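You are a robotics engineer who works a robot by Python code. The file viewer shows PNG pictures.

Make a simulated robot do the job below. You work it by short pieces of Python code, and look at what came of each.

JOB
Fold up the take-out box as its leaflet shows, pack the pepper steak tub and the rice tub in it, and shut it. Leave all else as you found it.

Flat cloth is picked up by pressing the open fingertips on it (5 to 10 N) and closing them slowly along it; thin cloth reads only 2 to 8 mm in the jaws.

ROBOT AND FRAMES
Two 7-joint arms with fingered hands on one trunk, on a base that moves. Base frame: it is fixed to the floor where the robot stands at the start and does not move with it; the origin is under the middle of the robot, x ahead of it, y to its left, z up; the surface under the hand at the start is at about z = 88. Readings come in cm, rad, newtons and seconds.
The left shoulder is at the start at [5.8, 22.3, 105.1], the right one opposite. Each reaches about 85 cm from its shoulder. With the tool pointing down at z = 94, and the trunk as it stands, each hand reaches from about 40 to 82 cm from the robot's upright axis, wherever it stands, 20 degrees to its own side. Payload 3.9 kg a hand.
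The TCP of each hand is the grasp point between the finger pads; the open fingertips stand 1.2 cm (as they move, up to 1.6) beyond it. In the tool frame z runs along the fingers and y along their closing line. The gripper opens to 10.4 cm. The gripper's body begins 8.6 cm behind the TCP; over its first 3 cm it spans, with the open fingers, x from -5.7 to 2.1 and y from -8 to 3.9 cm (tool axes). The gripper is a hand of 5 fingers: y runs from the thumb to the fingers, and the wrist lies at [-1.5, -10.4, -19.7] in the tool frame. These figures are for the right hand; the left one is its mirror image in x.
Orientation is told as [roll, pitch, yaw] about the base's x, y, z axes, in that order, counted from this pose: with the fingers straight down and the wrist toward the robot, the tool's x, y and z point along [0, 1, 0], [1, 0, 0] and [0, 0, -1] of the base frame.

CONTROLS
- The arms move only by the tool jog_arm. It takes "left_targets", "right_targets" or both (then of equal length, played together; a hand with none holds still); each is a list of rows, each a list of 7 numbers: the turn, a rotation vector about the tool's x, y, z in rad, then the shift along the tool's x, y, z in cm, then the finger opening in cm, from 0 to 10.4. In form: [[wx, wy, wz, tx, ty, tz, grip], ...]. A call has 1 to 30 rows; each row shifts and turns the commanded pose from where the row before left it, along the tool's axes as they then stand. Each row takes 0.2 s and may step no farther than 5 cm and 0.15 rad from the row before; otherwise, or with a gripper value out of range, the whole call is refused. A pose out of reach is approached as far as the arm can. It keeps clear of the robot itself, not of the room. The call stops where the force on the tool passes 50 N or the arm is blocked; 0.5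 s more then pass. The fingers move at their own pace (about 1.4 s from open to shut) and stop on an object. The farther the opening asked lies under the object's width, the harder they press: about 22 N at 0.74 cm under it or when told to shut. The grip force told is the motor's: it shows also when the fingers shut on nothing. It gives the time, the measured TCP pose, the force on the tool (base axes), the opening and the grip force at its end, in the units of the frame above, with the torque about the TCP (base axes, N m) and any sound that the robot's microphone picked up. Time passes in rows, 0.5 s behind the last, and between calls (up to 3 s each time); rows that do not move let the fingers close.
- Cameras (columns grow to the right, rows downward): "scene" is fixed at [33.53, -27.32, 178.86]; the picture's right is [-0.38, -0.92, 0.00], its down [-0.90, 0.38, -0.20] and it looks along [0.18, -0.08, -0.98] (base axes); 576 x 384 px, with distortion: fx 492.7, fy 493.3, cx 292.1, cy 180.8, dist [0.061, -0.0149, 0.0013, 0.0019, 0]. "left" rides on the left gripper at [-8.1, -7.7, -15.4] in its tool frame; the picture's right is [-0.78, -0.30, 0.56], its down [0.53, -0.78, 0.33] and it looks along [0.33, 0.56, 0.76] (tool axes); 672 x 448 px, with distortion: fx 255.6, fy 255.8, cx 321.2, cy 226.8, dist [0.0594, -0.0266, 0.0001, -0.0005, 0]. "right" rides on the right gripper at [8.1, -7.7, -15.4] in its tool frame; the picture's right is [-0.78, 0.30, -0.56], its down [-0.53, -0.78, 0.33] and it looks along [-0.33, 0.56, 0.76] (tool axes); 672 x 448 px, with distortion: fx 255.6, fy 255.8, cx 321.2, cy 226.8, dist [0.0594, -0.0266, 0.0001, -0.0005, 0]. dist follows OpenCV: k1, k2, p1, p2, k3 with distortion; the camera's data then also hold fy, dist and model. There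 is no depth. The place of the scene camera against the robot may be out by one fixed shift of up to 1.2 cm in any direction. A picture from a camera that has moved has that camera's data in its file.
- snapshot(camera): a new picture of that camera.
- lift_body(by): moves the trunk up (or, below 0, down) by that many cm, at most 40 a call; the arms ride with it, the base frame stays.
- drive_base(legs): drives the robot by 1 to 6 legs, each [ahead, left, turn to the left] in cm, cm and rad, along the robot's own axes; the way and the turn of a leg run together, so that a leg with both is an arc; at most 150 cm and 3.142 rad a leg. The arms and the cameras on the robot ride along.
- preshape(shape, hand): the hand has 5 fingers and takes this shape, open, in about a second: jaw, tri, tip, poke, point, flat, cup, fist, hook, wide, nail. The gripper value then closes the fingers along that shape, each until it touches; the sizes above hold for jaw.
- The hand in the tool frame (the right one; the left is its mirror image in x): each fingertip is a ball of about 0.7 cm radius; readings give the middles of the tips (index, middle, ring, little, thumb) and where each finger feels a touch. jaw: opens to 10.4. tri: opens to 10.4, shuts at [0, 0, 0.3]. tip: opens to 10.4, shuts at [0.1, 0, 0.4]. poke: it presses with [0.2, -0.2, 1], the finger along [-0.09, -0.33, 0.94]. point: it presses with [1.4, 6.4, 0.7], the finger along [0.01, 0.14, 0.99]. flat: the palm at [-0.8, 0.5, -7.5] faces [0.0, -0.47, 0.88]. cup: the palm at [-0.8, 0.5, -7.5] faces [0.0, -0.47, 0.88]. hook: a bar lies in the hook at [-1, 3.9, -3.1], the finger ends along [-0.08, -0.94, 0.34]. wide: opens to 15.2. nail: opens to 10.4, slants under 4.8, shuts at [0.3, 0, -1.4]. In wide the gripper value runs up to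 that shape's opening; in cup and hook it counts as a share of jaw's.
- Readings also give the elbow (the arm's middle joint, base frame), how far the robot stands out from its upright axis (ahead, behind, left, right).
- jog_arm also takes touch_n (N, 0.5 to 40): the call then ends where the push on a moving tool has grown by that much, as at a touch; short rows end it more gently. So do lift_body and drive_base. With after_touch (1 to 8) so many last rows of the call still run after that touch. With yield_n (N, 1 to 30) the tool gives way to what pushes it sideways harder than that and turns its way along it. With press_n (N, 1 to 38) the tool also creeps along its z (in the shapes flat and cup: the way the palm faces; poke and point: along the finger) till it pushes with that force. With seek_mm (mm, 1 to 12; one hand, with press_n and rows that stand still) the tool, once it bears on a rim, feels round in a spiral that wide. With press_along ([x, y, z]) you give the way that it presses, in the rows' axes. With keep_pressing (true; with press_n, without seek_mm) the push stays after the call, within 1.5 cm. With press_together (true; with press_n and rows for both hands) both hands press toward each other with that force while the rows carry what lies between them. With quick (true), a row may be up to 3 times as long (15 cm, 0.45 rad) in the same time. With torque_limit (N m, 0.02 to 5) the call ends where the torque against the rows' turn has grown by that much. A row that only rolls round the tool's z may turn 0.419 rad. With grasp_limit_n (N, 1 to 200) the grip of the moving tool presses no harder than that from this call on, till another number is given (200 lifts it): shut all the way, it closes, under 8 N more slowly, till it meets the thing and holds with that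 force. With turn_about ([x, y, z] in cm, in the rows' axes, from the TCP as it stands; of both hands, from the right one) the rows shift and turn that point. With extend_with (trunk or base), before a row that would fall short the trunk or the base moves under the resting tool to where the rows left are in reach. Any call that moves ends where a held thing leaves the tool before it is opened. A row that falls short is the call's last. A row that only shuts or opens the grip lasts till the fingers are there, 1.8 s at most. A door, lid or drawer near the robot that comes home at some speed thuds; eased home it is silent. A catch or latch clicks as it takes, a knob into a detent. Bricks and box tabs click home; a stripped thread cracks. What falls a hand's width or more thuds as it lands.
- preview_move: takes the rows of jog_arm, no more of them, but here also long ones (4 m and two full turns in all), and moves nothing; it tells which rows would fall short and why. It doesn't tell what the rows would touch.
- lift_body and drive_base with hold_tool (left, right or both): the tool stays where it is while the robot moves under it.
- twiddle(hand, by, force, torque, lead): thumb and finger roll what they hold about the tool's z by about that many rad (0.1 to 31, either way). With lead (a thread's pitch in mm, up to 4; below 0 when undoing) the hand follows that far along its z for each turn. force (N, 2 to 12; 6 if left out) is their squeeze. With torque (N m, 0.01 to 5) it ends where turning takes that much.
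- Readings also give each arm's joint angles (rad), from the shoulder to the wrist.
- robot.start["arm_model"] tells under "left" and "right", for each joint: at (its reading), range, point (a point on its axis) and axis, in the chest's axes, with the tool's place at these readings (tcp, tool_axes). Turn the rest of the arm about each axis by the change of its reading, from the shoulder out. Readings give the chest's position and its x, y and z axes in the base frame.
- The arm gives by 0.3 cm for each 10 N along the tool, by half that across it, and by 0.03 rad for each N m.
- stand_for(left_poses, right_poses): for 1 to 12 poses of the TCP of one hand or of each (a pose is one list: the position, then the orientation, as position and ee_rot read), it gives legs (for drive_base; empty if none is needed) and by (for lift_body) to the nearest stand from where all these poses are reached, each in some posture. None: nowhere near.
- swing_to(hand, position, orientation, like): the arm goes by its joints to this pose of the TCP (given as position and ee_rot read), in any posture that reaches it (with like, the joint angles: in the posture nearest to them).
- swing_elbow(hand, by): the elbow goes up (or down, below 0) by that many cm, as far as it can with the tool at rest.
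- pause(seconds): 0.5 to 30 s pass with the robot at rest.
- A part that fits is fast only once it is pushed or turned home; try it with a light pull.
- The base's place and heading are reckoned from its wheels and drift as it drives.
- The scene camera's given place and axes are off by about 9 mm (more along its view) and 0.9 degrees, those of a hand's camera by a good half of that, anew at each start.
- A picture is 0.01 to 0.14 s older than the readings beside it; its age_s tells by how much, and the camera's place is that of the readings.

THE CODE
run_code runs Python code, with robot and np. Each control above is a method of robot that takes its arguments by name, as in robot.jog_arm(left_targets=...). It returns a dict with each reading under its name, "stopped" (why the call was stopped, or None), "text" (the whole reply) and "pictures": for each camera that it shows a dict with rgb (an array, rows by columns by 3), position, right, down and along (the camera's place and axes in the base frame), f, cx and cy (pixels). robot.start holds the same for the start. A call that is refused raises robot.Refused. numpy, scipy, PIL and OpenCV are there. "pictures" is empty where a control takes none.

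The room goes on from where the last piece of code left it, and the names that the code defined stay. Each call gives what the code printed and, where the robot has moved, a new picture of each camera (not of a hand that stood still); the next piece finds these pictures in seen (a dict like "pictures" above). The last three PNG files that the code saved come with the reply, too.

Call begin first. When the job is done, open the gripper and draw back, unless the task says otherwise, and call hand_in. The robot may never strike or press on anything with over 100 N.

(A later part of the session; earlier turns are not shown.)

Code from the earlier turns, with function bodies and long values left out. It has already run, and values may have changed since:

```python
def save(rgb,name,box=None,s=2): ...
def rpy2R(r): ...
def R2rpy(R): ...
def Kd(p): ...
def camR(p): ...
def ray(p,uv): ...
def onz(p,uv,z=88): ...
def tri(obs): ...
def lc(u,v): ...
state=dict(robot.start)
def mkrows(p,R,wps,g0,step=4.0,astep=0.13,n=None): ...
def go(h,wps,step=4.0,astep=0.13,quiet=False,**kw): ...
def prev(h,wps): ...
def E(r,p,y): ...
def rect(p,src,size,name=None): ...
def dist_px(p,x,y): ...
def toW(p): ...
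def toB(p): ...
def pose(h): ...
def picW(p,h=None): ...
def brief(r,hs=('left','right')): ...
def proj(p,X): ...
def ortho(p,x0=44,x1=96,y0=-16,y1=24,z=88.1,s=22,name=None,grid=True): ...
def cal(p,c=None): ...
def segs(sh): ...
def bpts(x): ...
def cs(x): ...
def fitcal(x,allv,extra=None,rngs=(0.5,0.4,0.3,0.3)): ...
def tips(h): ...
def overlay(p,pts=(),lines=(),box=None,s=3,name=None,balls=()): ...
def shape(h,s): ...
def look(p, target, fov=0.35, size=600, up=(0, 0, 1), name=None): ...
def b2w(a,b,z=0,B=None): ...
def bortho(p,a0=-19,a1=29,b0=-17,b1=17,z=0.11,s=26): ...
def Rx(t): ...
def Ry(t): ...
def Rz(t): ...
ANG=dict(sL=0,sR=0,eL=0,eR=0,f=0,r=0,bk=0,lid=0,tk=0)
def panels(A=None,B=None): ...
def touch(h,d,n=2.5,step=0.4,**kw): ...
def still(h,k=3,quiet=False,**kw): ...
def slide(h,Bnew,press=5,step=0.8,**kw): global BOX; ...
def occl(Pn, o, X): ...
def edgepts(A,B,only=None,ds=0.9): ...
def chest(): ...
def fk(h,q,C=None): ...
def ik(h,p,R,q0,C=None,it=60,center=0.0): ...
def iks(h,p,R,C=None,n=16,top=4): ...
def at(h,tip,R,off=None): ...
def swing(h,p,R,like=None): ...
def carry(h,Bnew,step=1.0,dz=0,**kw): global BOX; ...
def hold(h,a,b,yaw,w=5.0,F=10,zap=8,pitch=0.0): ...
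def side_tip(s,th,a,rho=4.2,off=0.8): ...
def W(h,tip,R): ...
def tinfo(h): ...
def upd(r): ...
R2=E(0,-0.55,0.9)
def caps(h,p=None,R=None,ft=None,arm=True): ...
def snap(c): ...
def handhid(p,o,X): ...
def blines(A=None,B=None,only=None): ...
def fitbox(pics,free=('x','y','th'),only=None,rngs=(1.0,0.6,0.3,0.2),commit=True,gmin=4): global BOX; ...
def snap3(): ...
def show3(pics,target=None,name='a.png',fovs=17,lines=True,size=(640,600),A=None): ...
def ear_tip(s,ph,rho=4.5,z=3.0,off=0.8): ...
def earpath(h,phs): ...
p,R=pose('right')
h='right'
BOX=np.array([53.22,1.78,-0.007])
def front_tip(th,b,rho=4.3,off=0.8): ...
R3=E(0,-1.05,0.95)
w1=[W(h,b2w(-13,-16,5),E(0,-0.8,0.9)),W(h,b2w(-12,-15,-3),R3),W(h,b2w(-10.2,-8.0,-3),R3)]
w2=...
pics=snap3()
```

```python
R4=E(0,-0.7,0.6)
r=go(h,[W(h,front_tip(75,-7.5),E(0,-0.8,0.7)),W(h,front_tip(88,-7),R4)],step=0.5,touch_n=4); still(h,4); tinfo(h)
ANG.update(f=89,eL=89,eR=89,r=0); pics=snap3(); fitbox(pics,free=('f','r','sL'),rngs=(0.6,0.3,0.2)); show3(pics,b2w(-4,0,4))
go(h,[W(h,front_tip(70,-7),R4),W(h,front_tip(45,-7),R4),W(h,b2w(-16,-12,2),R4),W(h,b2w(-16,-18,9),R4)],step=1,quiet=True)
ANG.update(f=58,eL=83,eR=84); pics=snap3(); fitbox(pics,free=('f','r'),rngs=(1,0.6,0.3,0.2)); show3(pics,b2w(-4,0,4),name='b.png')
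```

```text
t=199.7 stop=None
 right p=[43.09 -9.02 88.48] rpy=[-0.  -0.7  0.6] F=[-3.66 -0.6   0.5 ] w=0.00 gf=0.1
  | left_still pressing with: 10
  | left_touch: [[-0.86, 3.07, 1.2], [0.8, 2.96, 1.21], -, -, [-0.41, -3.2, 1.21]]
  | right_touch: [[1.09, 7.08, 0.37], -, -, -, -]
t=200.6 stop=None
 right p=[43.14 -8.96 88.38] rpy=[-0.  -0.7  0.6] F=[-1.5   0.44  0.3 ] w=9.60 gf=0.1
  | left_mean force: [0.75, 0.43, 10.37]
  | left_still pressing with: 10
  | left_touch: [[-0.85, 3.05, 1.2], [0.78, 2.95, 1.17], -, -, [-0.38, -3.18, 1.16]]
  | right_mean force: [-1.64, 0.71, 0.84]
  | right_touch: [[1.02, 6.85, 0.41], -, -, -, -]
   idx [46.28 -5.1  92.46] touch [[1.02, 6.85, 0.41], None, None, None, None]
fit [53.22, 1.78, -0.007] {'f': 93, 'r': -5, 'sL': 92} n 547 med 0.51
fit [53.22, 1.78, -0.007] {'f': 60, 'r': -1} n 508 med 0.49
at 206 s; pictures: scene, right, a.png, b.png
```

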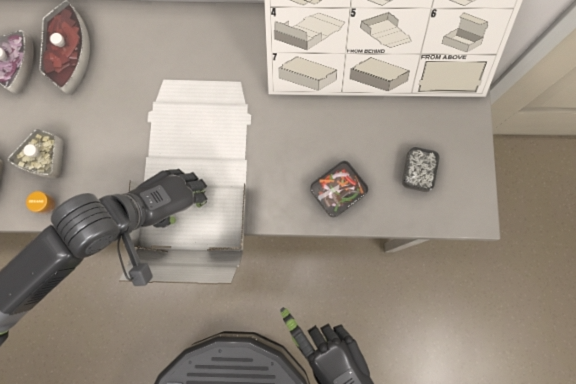

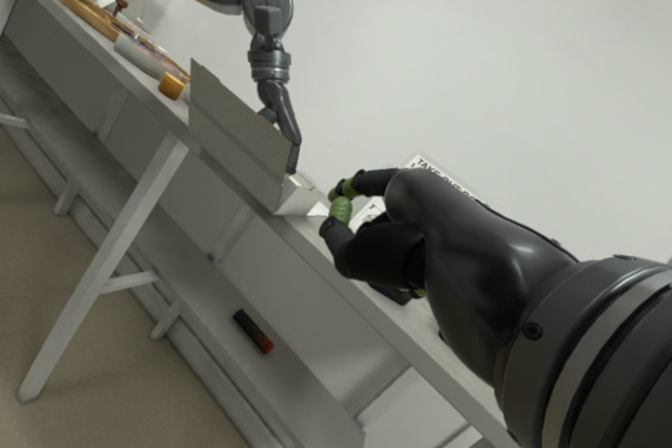

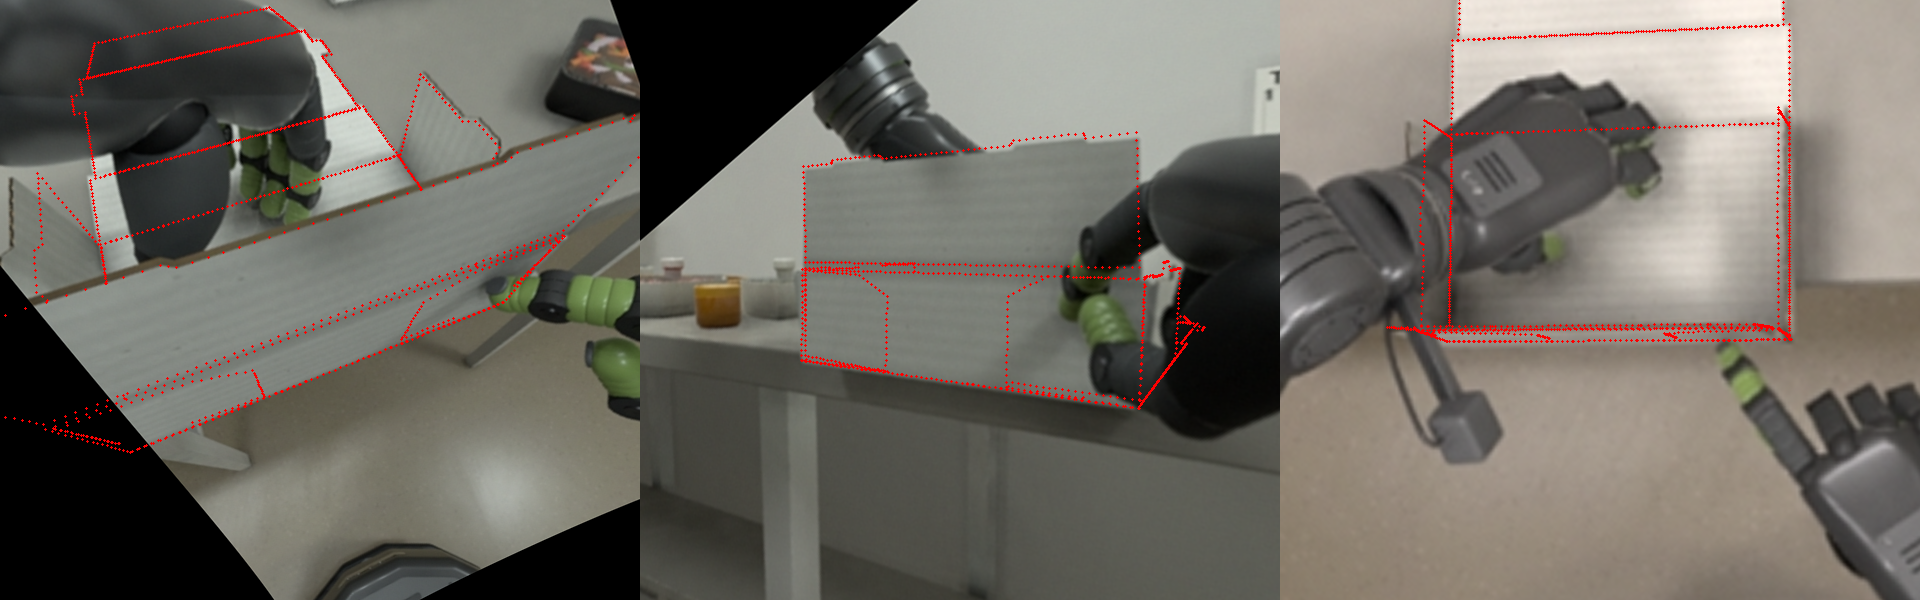

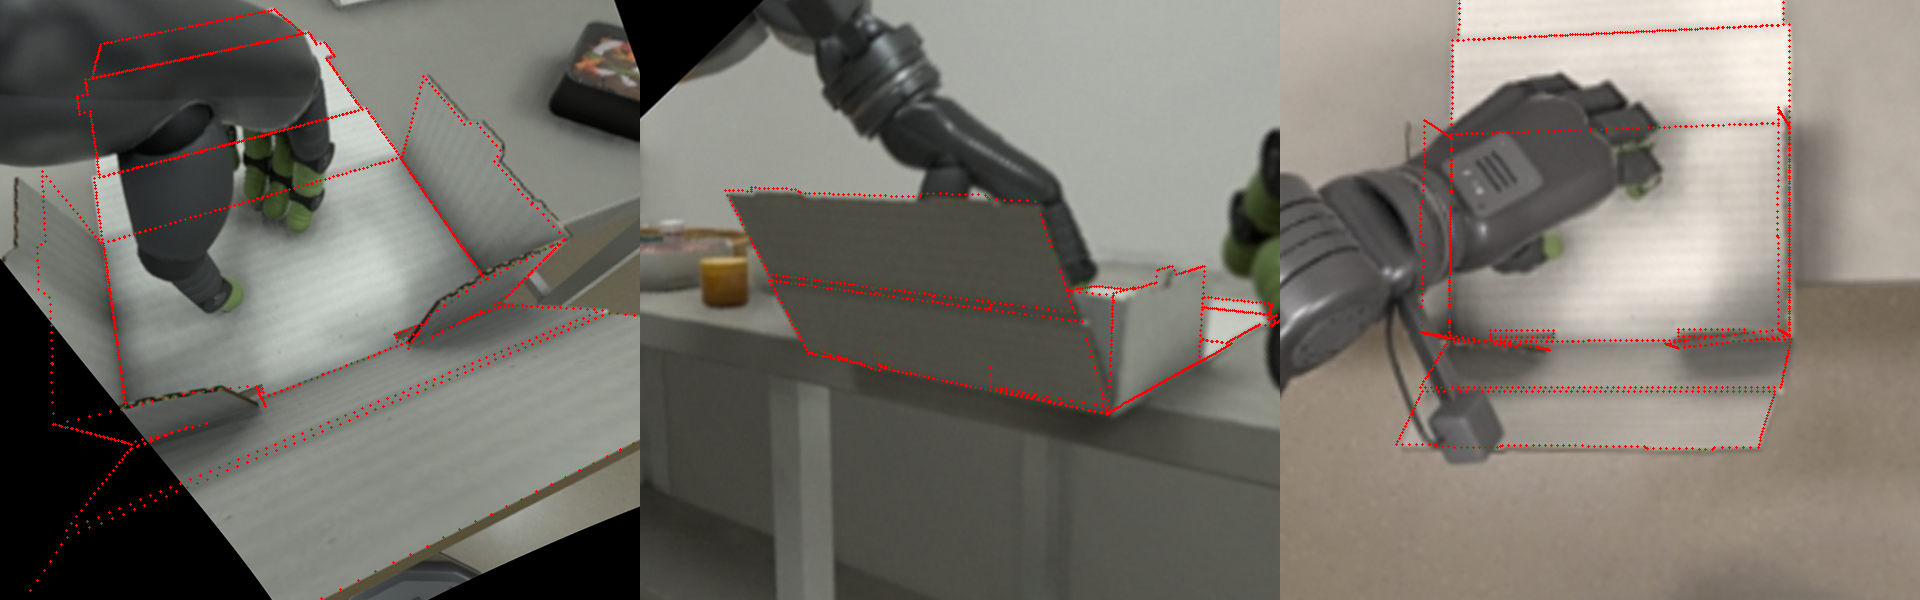

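```python
ANG.update(sL=82,sR=88,f=60,r=0)
p,R=pose('left'); go('left',[(p+[0,0,3],)],step=2,quiet=True)
prev('left',[(b2w(3.0,4.8,4),E(0,0,-1.57)),(b2w(3.0,4.8,1.2),)])
go('left',[(None,None,1.0)],quiet=True)
hold('left',3.0,4.6,-1.57,w=1.0,zap=4.5,F=12); print(state['left_joint angles'])
shape('right','jaw'); go('right',[(None,None,4.5)],quiet=True); print(state['right_fingertips'])
pics=snap3(); show3(pics,b2w(-2,0,4))
```

```text
every row is in reach
left fingertips at the last pose, as now bent (base frame): [[54.8, -13.0, 88.8], [56.3, -13.8, 88.8], [57.7, -14.5, 89.2], [59.1, -15.3, 90.4], [57.9, -7.4, 88.9]]
t=214.8 stop=None
 left p=[56.22  6.17 89.37] rpy=[ 0.    0.01 -1.58] F=[-0.24  0.55 10.3 ] w=1.25 gf=0.7
  | left_mean force: [0.58, 1.34, 11.15]
  | left_still pressing with: 12
  | left_touch: [[-0.96, 1.27, 1.28], -, -, -, [-0.28, -1.51, 1.15]]
  | right_mean force: [0.13, 0.07, -0.09]
[1.129, 0.295, -0.89, 1.047, 1.459, -1.412, -1.037]
[[0.61, 2.96, 0.37], [-1.11, 3.03, 0.46], [-2.75, 2.99, -0.05], [-4.3, 3.13, -1.27], [0.01, -3.08, 0.34]]
at 218 s; pictures: scene, right, left, a.png
```

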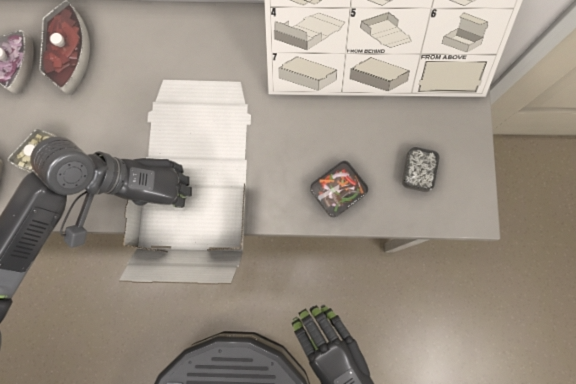

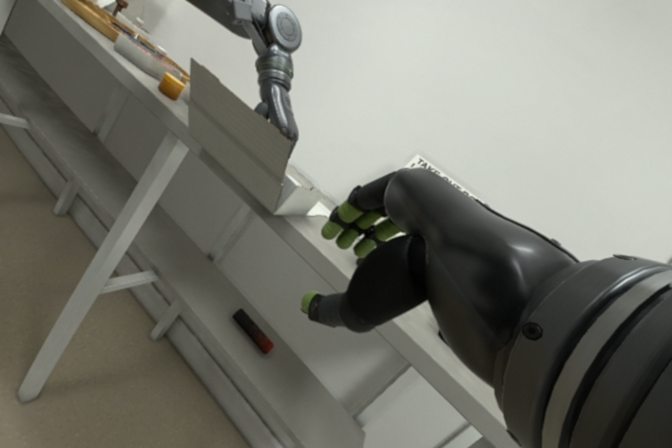

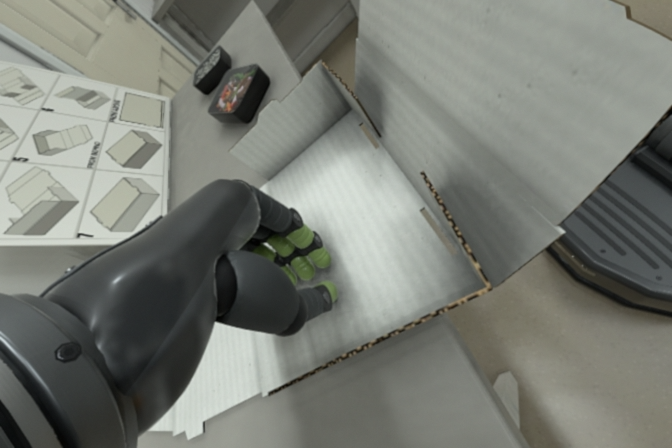

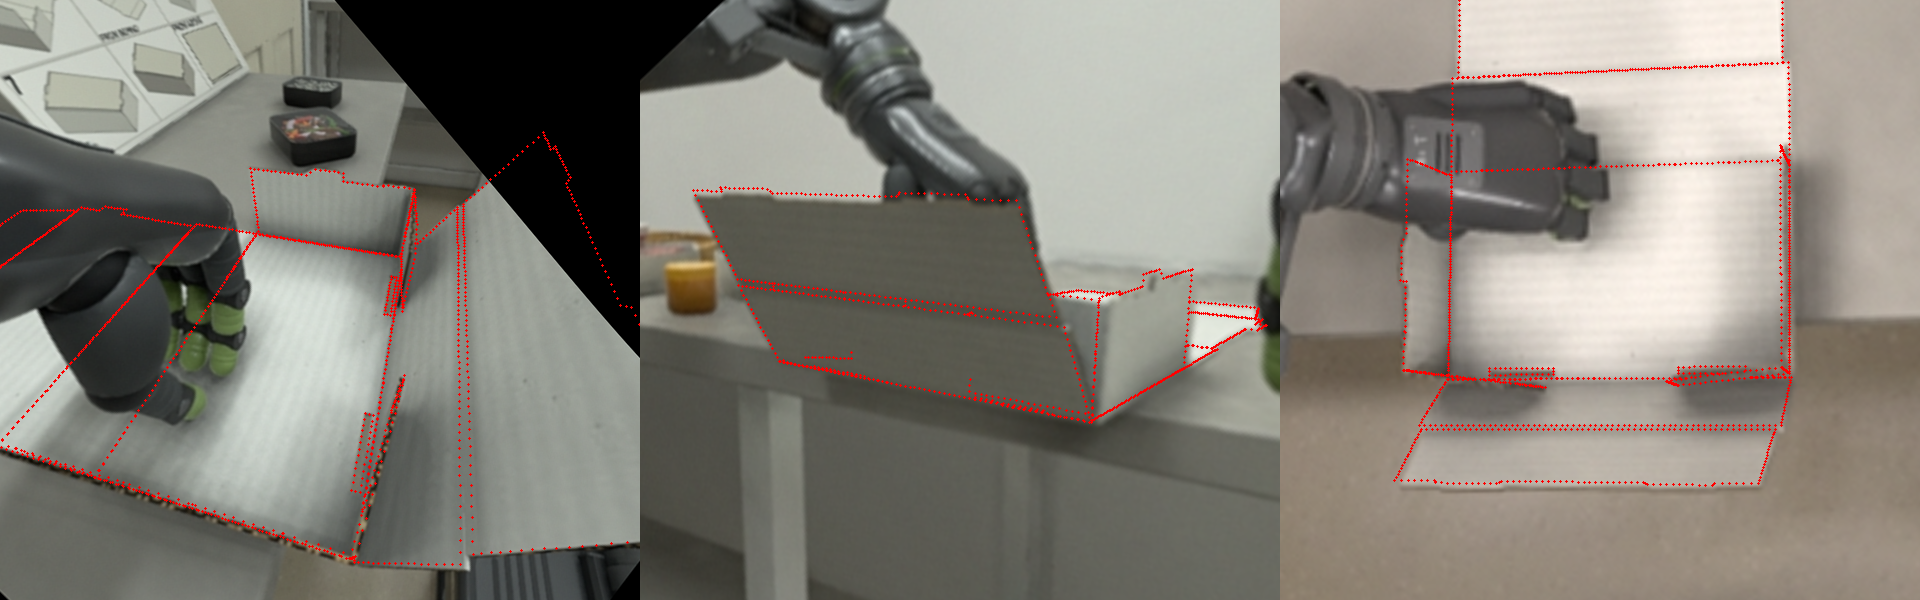

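```python
BR=-2.8
def rollF(ps,rho=4.2):
    t=np.radians(ps); return np.array([-5.75+rho*np.sin(t)-0.8*np.cos(t),5.55+rho*np.cos(t)+0.8*np.sin(t)])
def jawW(F,pitch,w,b=None):
    R=E(0,-pitch,BOX[2]); return (b2w(F[0],BR if b is None else b,F[1])-R@np.array([0,w/2+0.76,0.4]),R,w)
def frF(th,rho=10):
    t=np.radians(th); return np.array([-5.95-rho*np.cos(t)-0.8*np.sin(t),0.08+rho*np.sin(t)-0.8*np.cos(t)])
w1=[jawW([-17,9],0.95,4.5,-8),jawW([-14,8],1.0,4.5)]
w2=[jawW(frF(t),1.0,4.5) for t in(58,70,80)]+[jawW(rollF(0),1.0,4.5),jawW(rollF(15),0.98,4.5),jawW(rollF(30),0.95,4.5),jawW(rollF(50),0.87,4.5)]
w3=[jawW(rollF(70),0.64,4.5),jawW(rollF(90),0.47,4.5)]
w4=[jawW(rollF(110),0.3,4.1),jawW(rollF(130),0.13,3.4),jawW(rollF(150),0.0,2.4),jawW([-4.6,2.0],0,0.6)]
prev(h,w1+w2+w3+w4)
go(h,w1,step=2,quiet=True)
r=go(h,w2,step=0.6,astep=0.05,touch_n=7); still(h,3); print(tips(h)-b2w(0,0,0))
ANG.update(f=90,r=50,eL=90,eR=90); pics=snap3(); show3(pics,b2w(-4,0,4))
```

```text
right hand would fall short: row 1, 2, 3, 4, 17 (row 1: joint 4 at its end (1 is at the shoulder); short by 2.1 cm and 0.087 rad; another posture of the arm reaches the last pose; with extend_with the robot looks for a place from which the rows are in reach)
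right fingertips at the last pose, as now bent (base frame): [[48.5, -14.4, 90.1], [47.9, -16.0, 90.1], [47.2, -17.5, 90.5], [46.8, -19.0, 91.7], [42.8, -12.5, 90.2]]
t=231.2 stop=None
 right p=[47.91 -0.85 94.79] rpy=[-0.   -0.87 -0.  ] F=[-2.8  -0.34  1.2 ] w=4.51 gf=0.2
  | left_still pressing with: 12
  | left_touch: [[-1.03, 1.29, 1.17], -, -, -, [-0.27, -1.58, 1.18]]
  | right_touch: [-, [-0.85, 2.66, 1.21], -, -, -]
t=232.4 stop=None
 right p=[47.91 -0.85 94.76] rpy=[-0.01 -0.87 -0.  ] F=[-1.17 -0.07  0.9 ] w=4.58 gf=0.1
  | left_mean force: [0.57, -0.13, 10.85]
  | left_still pressing with: 12
  | left_touch: [-, -, -, -, [-0.3, -1.65, 1.23]]
  | right_mean force: [-1.89, 0.83, 1.36]
  | right_touch: [-, [-0.72, 2.94, 1.17], -, -, -]
[[-3.07 -2.01  8.93]
 [-3.18 -3.76  8.87]
 [-3.45 -5.39  9.11]
 [-4.3  -6.93 10.01]
 [-7.03 -2.62  4.2 ]]
at 232 s; pictures: scene, right, a.png
```

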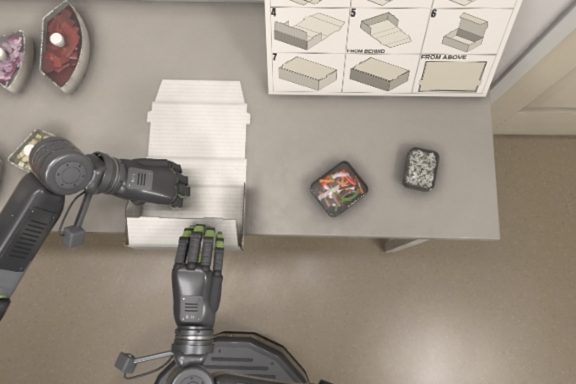

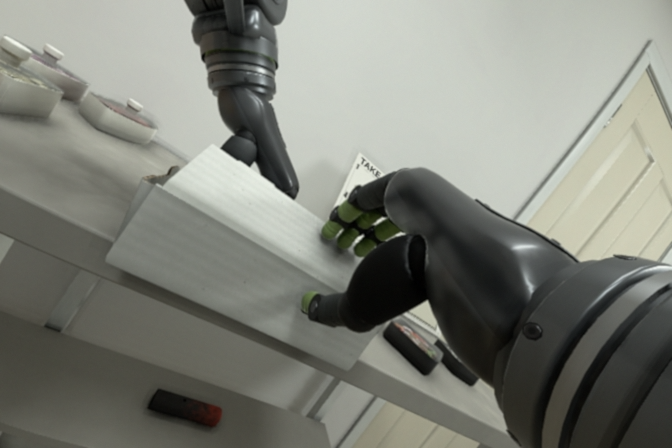

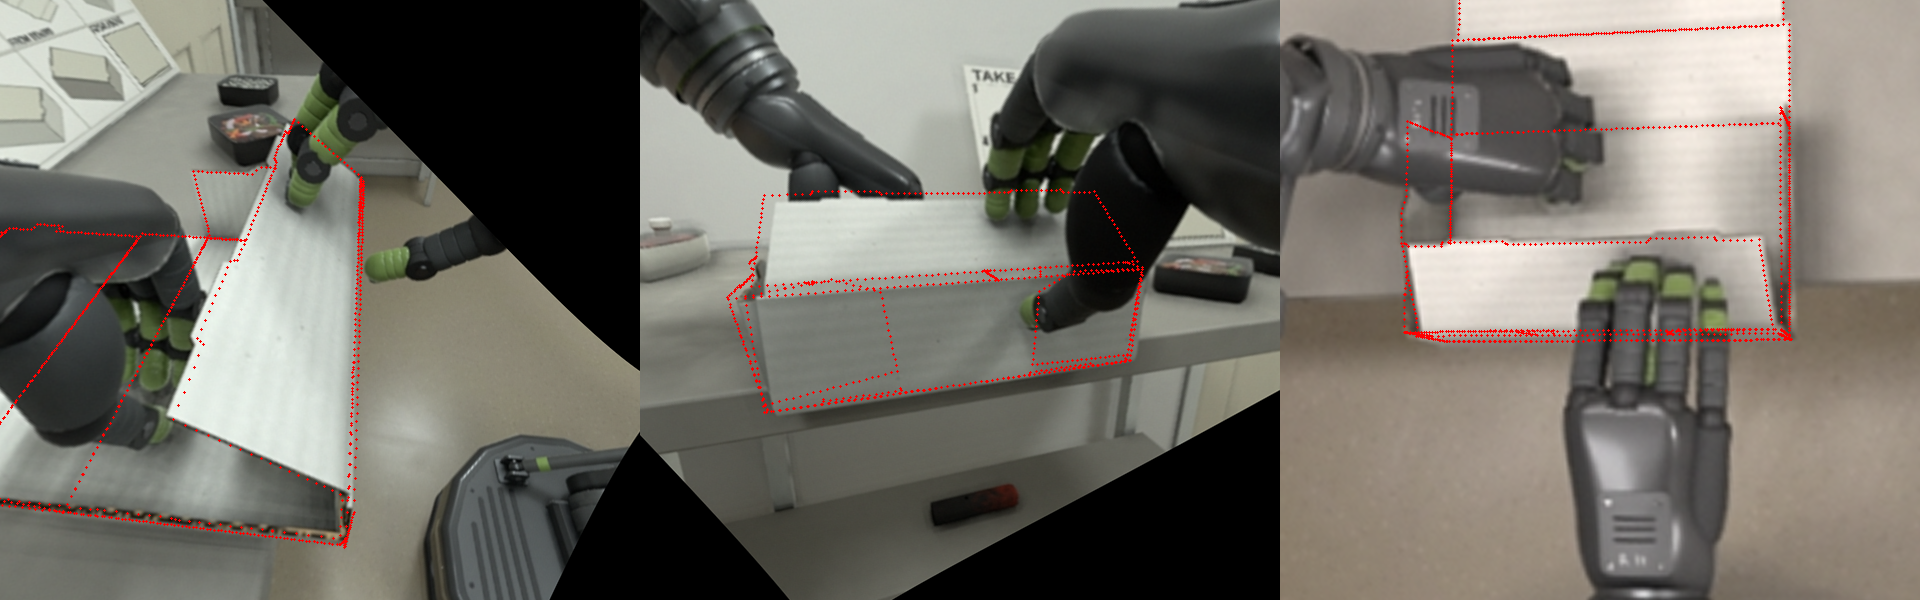

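```python
print(state['right_joint angles'],toW(state['right_elbow']))
prev(h,w3+w4)
r=go(h,w3,step=0.5,astep=0.05,touch_n=7); still(h,3); print(tips(h)-b2w(0,0,0)); print(state['right_joint angles'],toW(state['right_elbow']))
ANG.update(r=92); pics=snap3(); show3(pics,b2w(-4,0,4))
prev(h,w4)
```

```text
[0.6, 0.335, -1.23, 2.044, 2.347, 1.421, -1.88] [ 19.73 -31.    92.33]
right hand would fall short: row 5, 6 (row 5: the arm would meet the robot's body; short by 0.3 cm and 0.052 rad; another posture of the arm reaches the last pose; with extend_with the robot looks for a place from which the rows are in reach)
right fingertips at the last pose, as now bent (base frame): [[48.6, -14.4, 89.9], [47.9, -16.0, 89.9], [47.3, -17.5, 90.3], [46.9, -19.0, 91.5], [42.8, -12.5, 90.0]]
t=234.8 stop=None
 right p=[48.95 -1.07 93.44] rpy=[ 0.   -0.46 -0.  ] F=[-0.99 -0.97  4.  ] w=4.52 gf=0.0
  | left_still pressing with: 12
  | left_touch: [[-0.97, 1.17, 1.15], -, -, -, [-0.39, -1.63, 1.26]]
  | right_touch: [-, [-1.43, 2.79, 1.26], -, -, -]
t=235.8 stop=None
 right p=[48.95 -1.06 93.41] rpy=[ 0.01 -0.46 -0.  ] F=[ 0.19 -0.68  2.3 ] w=4.55 gf=0.1
  | left_mean force: [0.6, 0.53, 11.97]
  | left_still pressing with: 12
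  | left_touch: [-, -, -, -, [-0.37, -1.58, 1.25]]
  | right_mean force: [-0.72, -0.39, 2.02]
  | right_touch: [-, [-1.36, 2.89, 1.22], -, -, -]
[[-1.37 -2.21  6.52]
 [-1.49 -3.96  6.49]
 [-1.63 -5.59  6.8 ]
 [-2.05 -7.15  7.95]
 [-6.87 -2.82  3.75]]
[0.628, 0.227, -0.976, 2.037, 2.841, 1.557, -2.173] [ 21.22 -27.94  92.5 ]
right hand would fall short: row 4 (row 4: the arm would meet the robot's body; short by 0.9 cm and 0.017 rad; another posture of the arm reaches the last pose; with extend_with the robot looks for a place from which the rows are in reach)
right fingertips at the last pose, as now bent (base frame): [[48.5, -14.4, 89.8], [47.8, -15.9, 89.8], [47.1, -17.5, 90.2], [46.7, -18.9, 91.4], [42.7, -12.4, 89.9]]
at 236 s; pictures: scene, right, a.png
```

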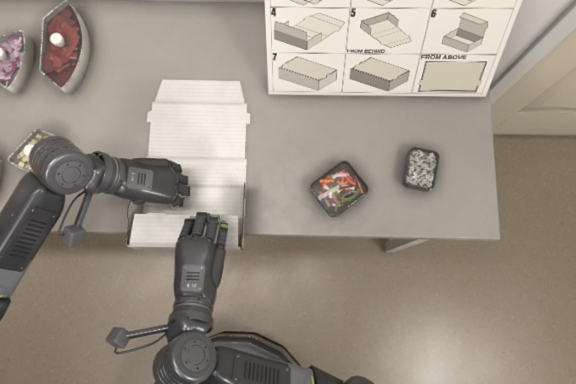

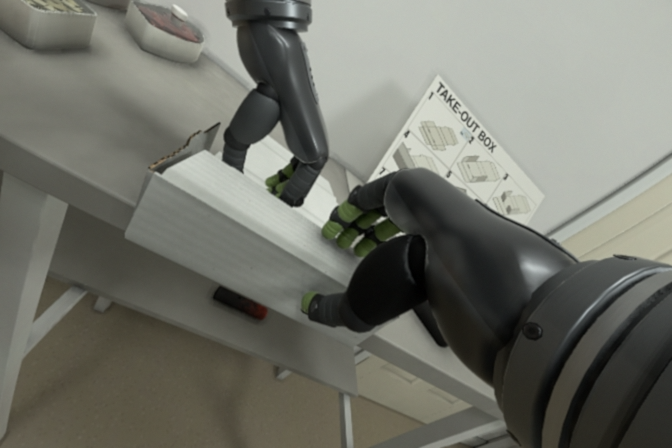

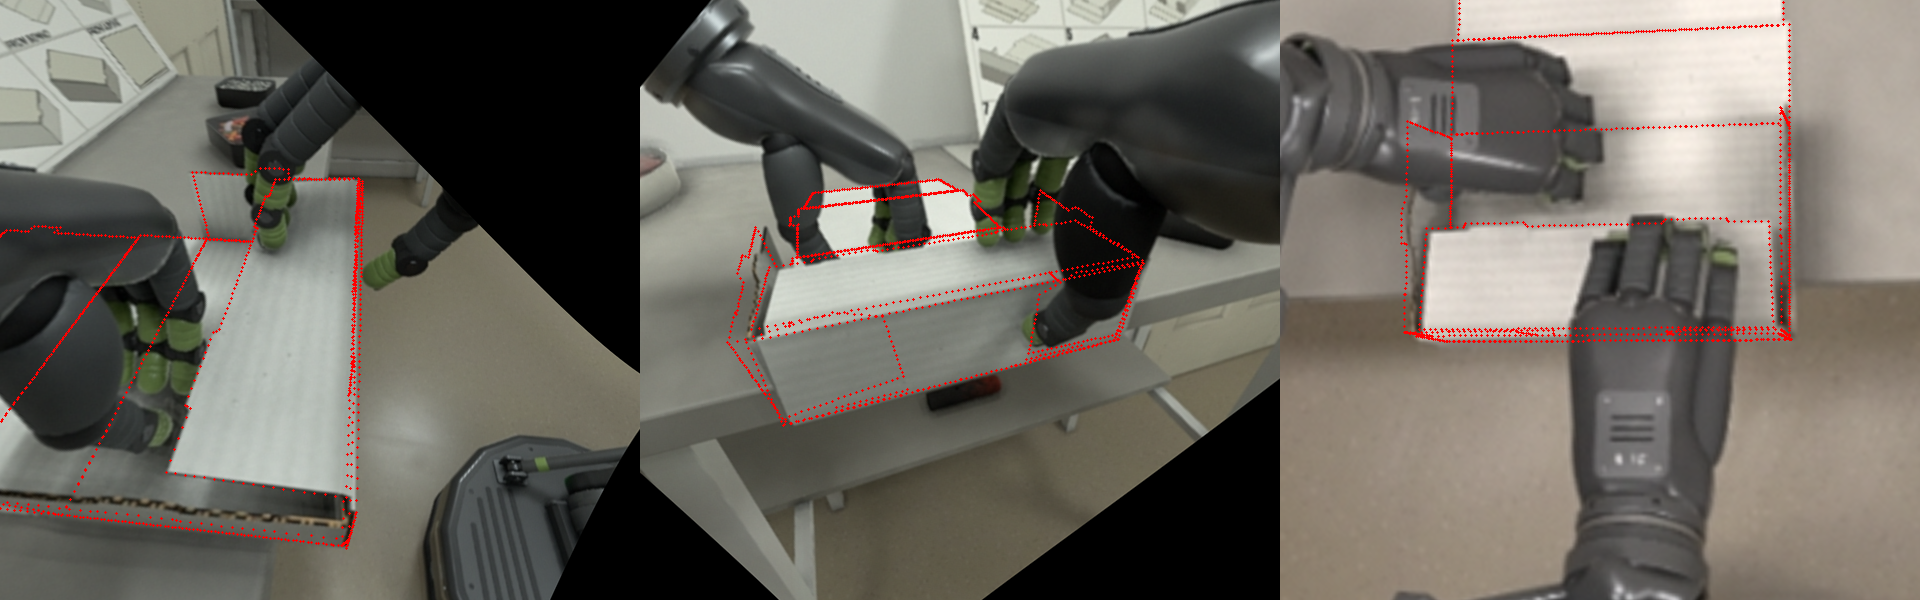

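```python
for pe in(0.3,0.22,0.15):
    w4=[jawW(rollF(110),0.38,4.1),jawW(rollF(130),max(pe,0.25),3.5),jawW(rollF(150),pe,2.5),jawW([-4.6,2.2],pe,0.8)]
    p,R=pose(h); rows,_=mkrows(p,R,w4,4.5,0.5,0.05); print(pe,len(rows),robot.preview_move(right_targets=rows)['text'].split('\n')[0])
```

```text
0.3 11 every row is in reach
0.22 11 every row is in reach
0.15 10 every row is in reach
at 236 s; pictures: scene
```

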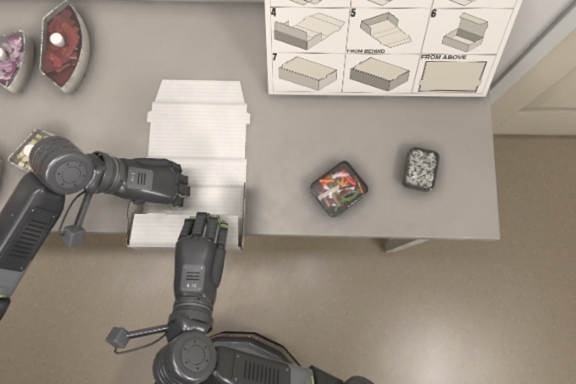

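```python
pe=0.15
for wp in [jawW(rollF(110),0.36,4.1),jawW(rollF(130),0.22,3.5),jawW(rollF(150),pe,2.5)]:
    r=go(h,[wp],step=0.4,astep=0.04,touch_n=9,grasp_limit_n=15); print((tips(h)-b2w(0,0,0))[[0,1,4]].tolist())
    if r['stopped']: break
ANG.update(r=150,sL=89,sR=89); pics=snap3(); show3(pics,b2w(-4,0,3))
```

```text
t=236.9 stop=None
 right p=[48.77 -0.95 92.18] rpy=[ 0.   -0.36 -0.01] F=[-0.32  0.73  3.4 ] w=3.79 gf=1.0
  | left_still pressing with: 12
  | left_touch: [[-1.0, 1.32, 1.2], [0.74, 0.91, 1.24], -, -, [-0.3, -1.58, 1.17]]
  | right_touch: [[0.54, 2.08, 0.76], [-1.24, 2.27, 0.9], [-2.94, 2.09, 0.72], -, [0.05, -1.85, 0.52]]
[[-1.887891246024573, -2.1271610211468377, 4.761349447148888], [-1.7854415674010227, -3.868172841822438, 4.877029625302981], [-6.690542113813748, -2.698897299399821, 3.0015874546472503]]
t=238.2 stop=None
 right p=[48.65 -0.82 91.24] rpy=[-0.   -0.22 -0.  ] F=[0.41 0.07 2.3 ] w=3.31 gf=1.2
  | left_still pressing with: 12
  | left_touch: [[-1.11, 1.33, 1.18], -, -, -, [-0.43, -1.63, 1.16]]
  | right_touch: [[0.62, 1.87, 0.83], [-1.05, 1.85, 0.73], [-2.81, 1.58, 0.4], -, [0.01, -1.5, 0.34]]
[[-2.2490169294158378, -2.0175317290252126, 3.414570431675358], [-2.24300506209412, -3.697719430446874, 3.349507804594211], [-6.6621211400781775, -2.6352327413184518, 2.561894241526801]]
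t=239.4 stop=None
 right p=[48.29 -1.14 90.57] rpy=[-0.   -0.15 -0.01] F=[-1.38  1.69  5.  ] w=2.61 gf=10.4
  | left_still pressing with: 12
  | left_touch: [[-1.04, 1.36, 1.2], -, -, -, [-0.4, -1.59, 1.16]]
  | right_touch: [[0.57, 1.3, 0.46], [-1.04, 1.43, 0.49], -, -, [0.1, -0.98, 0.29]]
[[-3.0779453281482887, -2.2900733548954313, 2.5362472960364357], [-2.9513100041419307, -4.071179861760068, 2.5410541576173387], [-6.325809840786064, -2.823966680533557, 2.1146621630119427]]
at 240 s; pictures: scene, right, a.png
```

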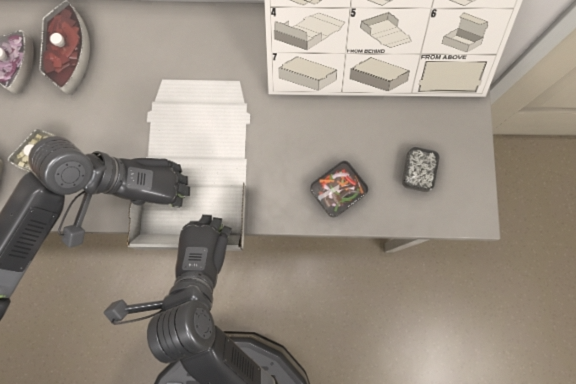

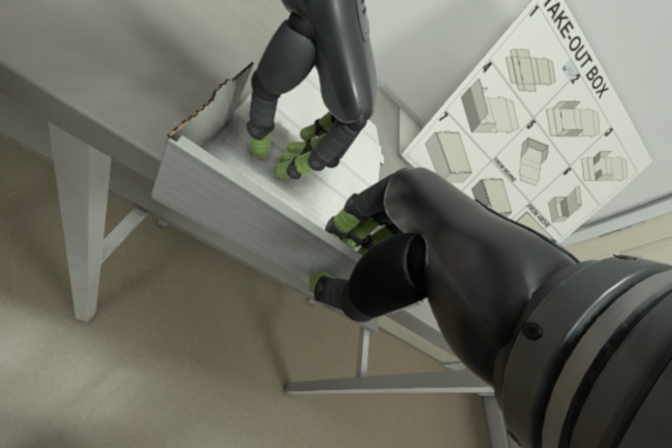

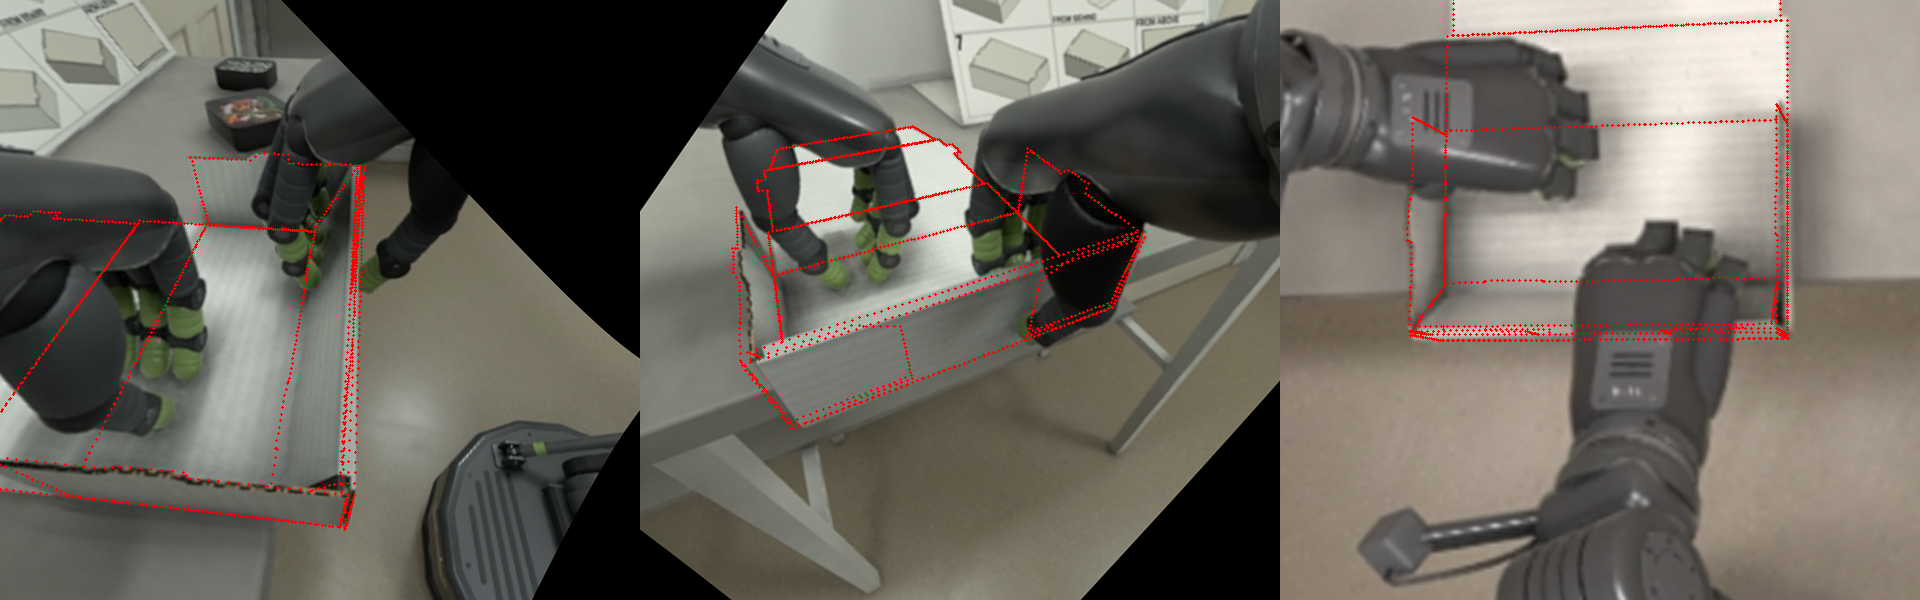

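```python
still(h,4); print(state['right_joint angles'])
pl=snap('left'); pr=snap('right')
save(pl['rgb'],'a.png',(300,50,540,340),4)
save(pr['rgb'],'b.png',(130,50,430,330),4)
```

```text
t=241.0 stop=None
 right p=[48.25 -1.11 90.32] rpy=[-0.01 -0.15 -0.01] F=[1.48 0.86 1.3 ] w=2.47 gf=0.9
  | left_mean force: [-0.33, -0.04, 12.4]
  | left_still pressing with: 12
  | left_touch: [-, -, -, -, [-0.37, -1.6, 1.21]]
  | right_mean force: [0.67, 0.4, 2.36]
  | right_touch: [-, [-1.14, 1.36, 0.65], [-2.79, 1.27, 0.22], -, -]
[0.459, -0.086, -0.599, 1.92, 2.862, 1.656, -2.616]
at 241 s; pictures: scene, a.png, b.png
```

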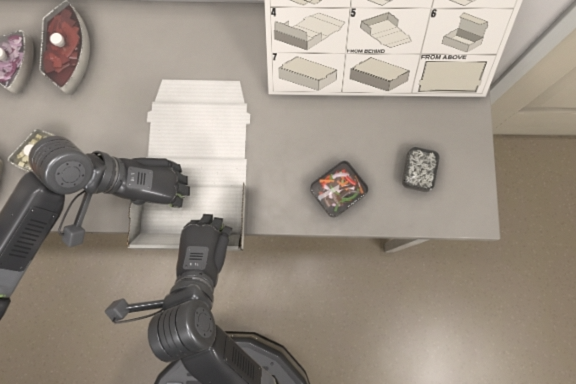

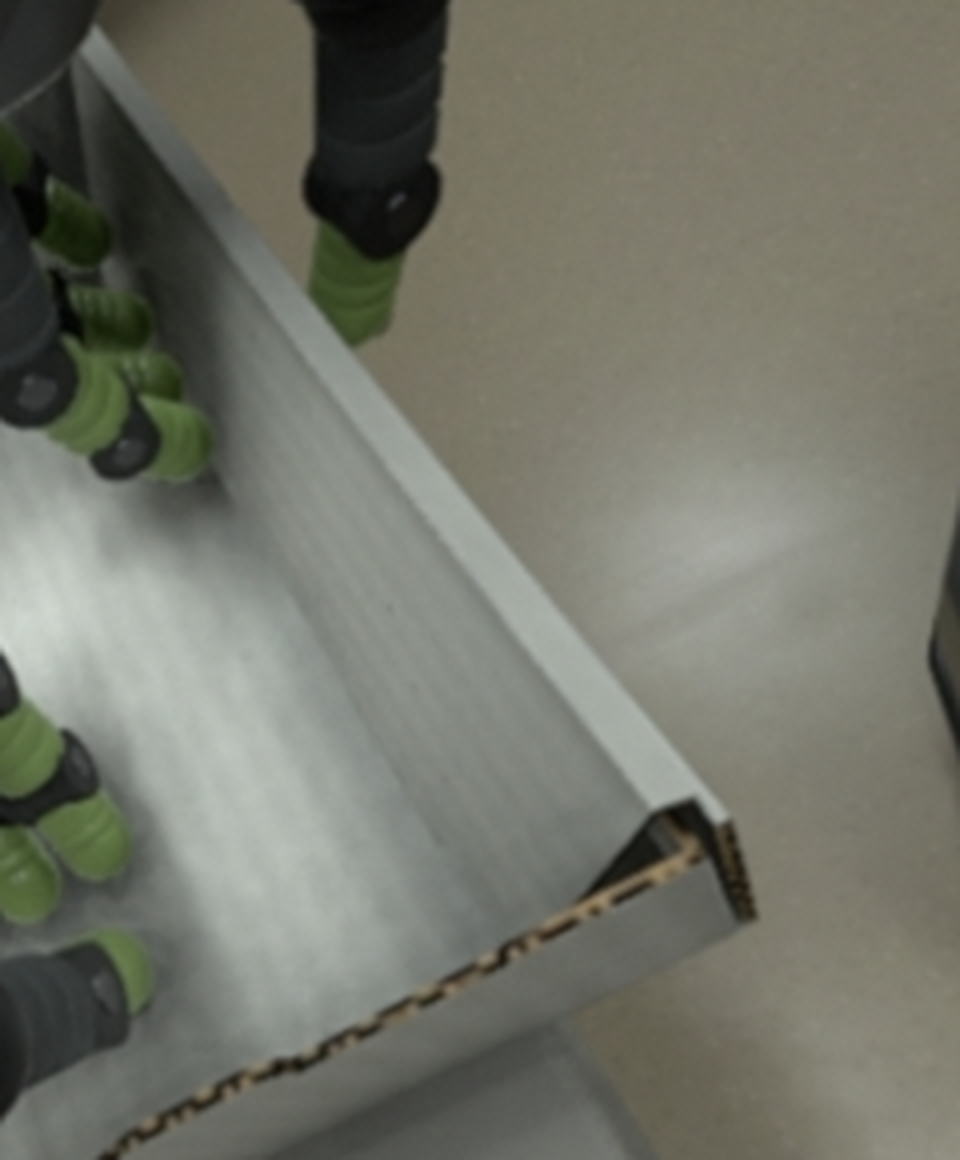

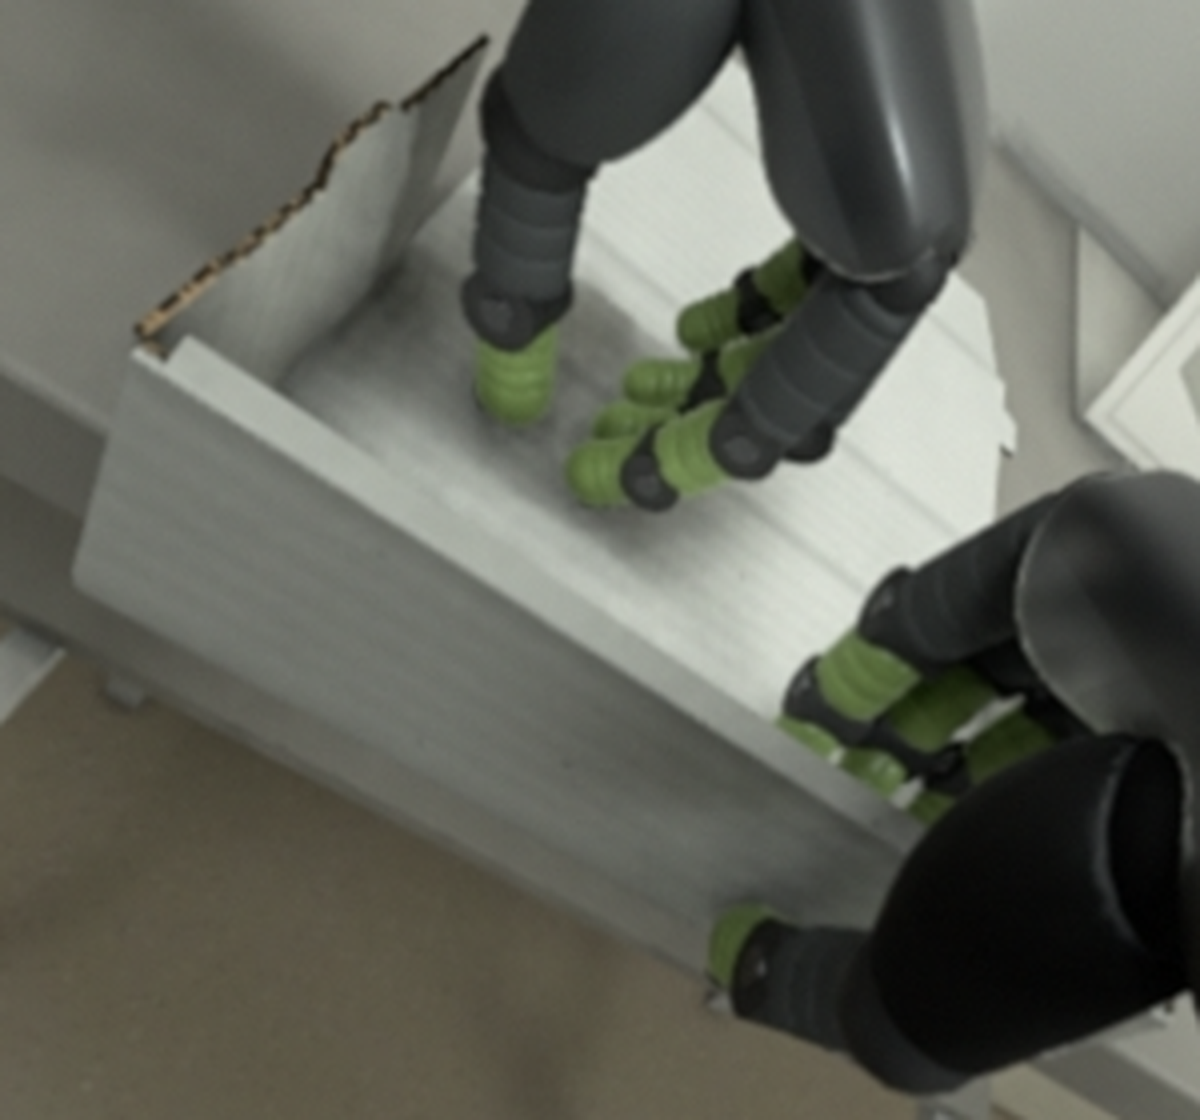

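```python
R=E(0,-pe,BOX[2])
for a,w in[(-5.15,1.8),(-5.45,1.2),(-5.7,0.6),(-5.7,0.0)]:
    r=go(h,[(b2w(a,BR,2.3),R,w)],step=0.2,grasp_limit_n=20); r=still(h,2)
    if r['stopped']: break
pl=snap('left'); pr=snap('right')
save(pl['rgb'],'a.png',(300,50,540,340),4)
```

```text
t=242.0 stop=None
 right p=[48.01 -1.26 90.15] rpy=[ 0.   -0.15 -0.01] F=[-0.75 -0.54  0.1 ] w=1.49 gf=6.0
  | left_still pressing with: 12
  | left_touch: [-, -, -, -, [-0.24, -1.74, 1.27]]
  | right_touch: [[0.5, 0.59, 0.17], [-1.17, 0.73, 0.18], -, [-4.33, 0.86, -1.19], [-0.03, -0.29, 0.16]]
t=243.2 stop=None
 right p=[48.03 -0.9  90.32] rpy=[ 0.   -0.15 -0.01] F=[ 1.51 -0.22  0.2 ] w=1.65 gf=0.8
  | left_mean force: [0.92, -0.59, 11.76]
  | left_still pressing with: 12
  | left_touch: [[-0.95, 1.26, 1.2], [0.72, 1.01, 1.24], -, -, [-0.3, -1.67, 1.16]]
  | right_mean force: [0.63, -1.39, 0.18]
  | right_touch: [-, [-1.21, 0.96, 0.37], -, [-4.27, 0.89, -1.17], -]
t=244.3 stop=None
 right p=[47.83 -0.97 90.17] rpy=[ 0.   -0.15  0.  ] F=[ 0.27 -0.87  0.  ] w=1.01 gf=2.3
  | left_still pressing with: 12
  | left_touch: [-, -, -, -, [-0.26, -1.63, 1.23]]
  | right_touch: [[0.52, 0.43, 0.21], [-1.16, 0.45, 0.31], -, [-4.29, 0.76, -1.18], [0.02, -0.29, 0.26]]
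t=245.5 stop=stopped in row 2 (right hand): the held thing left the tool; the commanded pose is now the measured one
 right p=[47.81 -1.03 90.17] rpy=[ 0.   -0.15  0.  ] F=[0.76 0.76 1.4 ] w=1.00 gf=0.0
  | left_mean force: [1.85, 0.44, 12.58]
  | left_still pressing with: 12
  | left_touch: [[-1.05, 1.18, 1.2], [0.7, 1.01, 1.21], -, -, [-0.39, -1.62, 1.28]]
  | right_mean force: [1.61, -0.35, 0.33]
  | right_touch: [[0.56, 0.72, 0.4], [-1.13, 0.69, 0.39], [-2.81, 0.84, -0.01], -, -]
  | stopped in row 2 (right hand): the held thing left the tool; the commanded pose is now the measured one
at 246 s; pictures: scene, right, a.png
```

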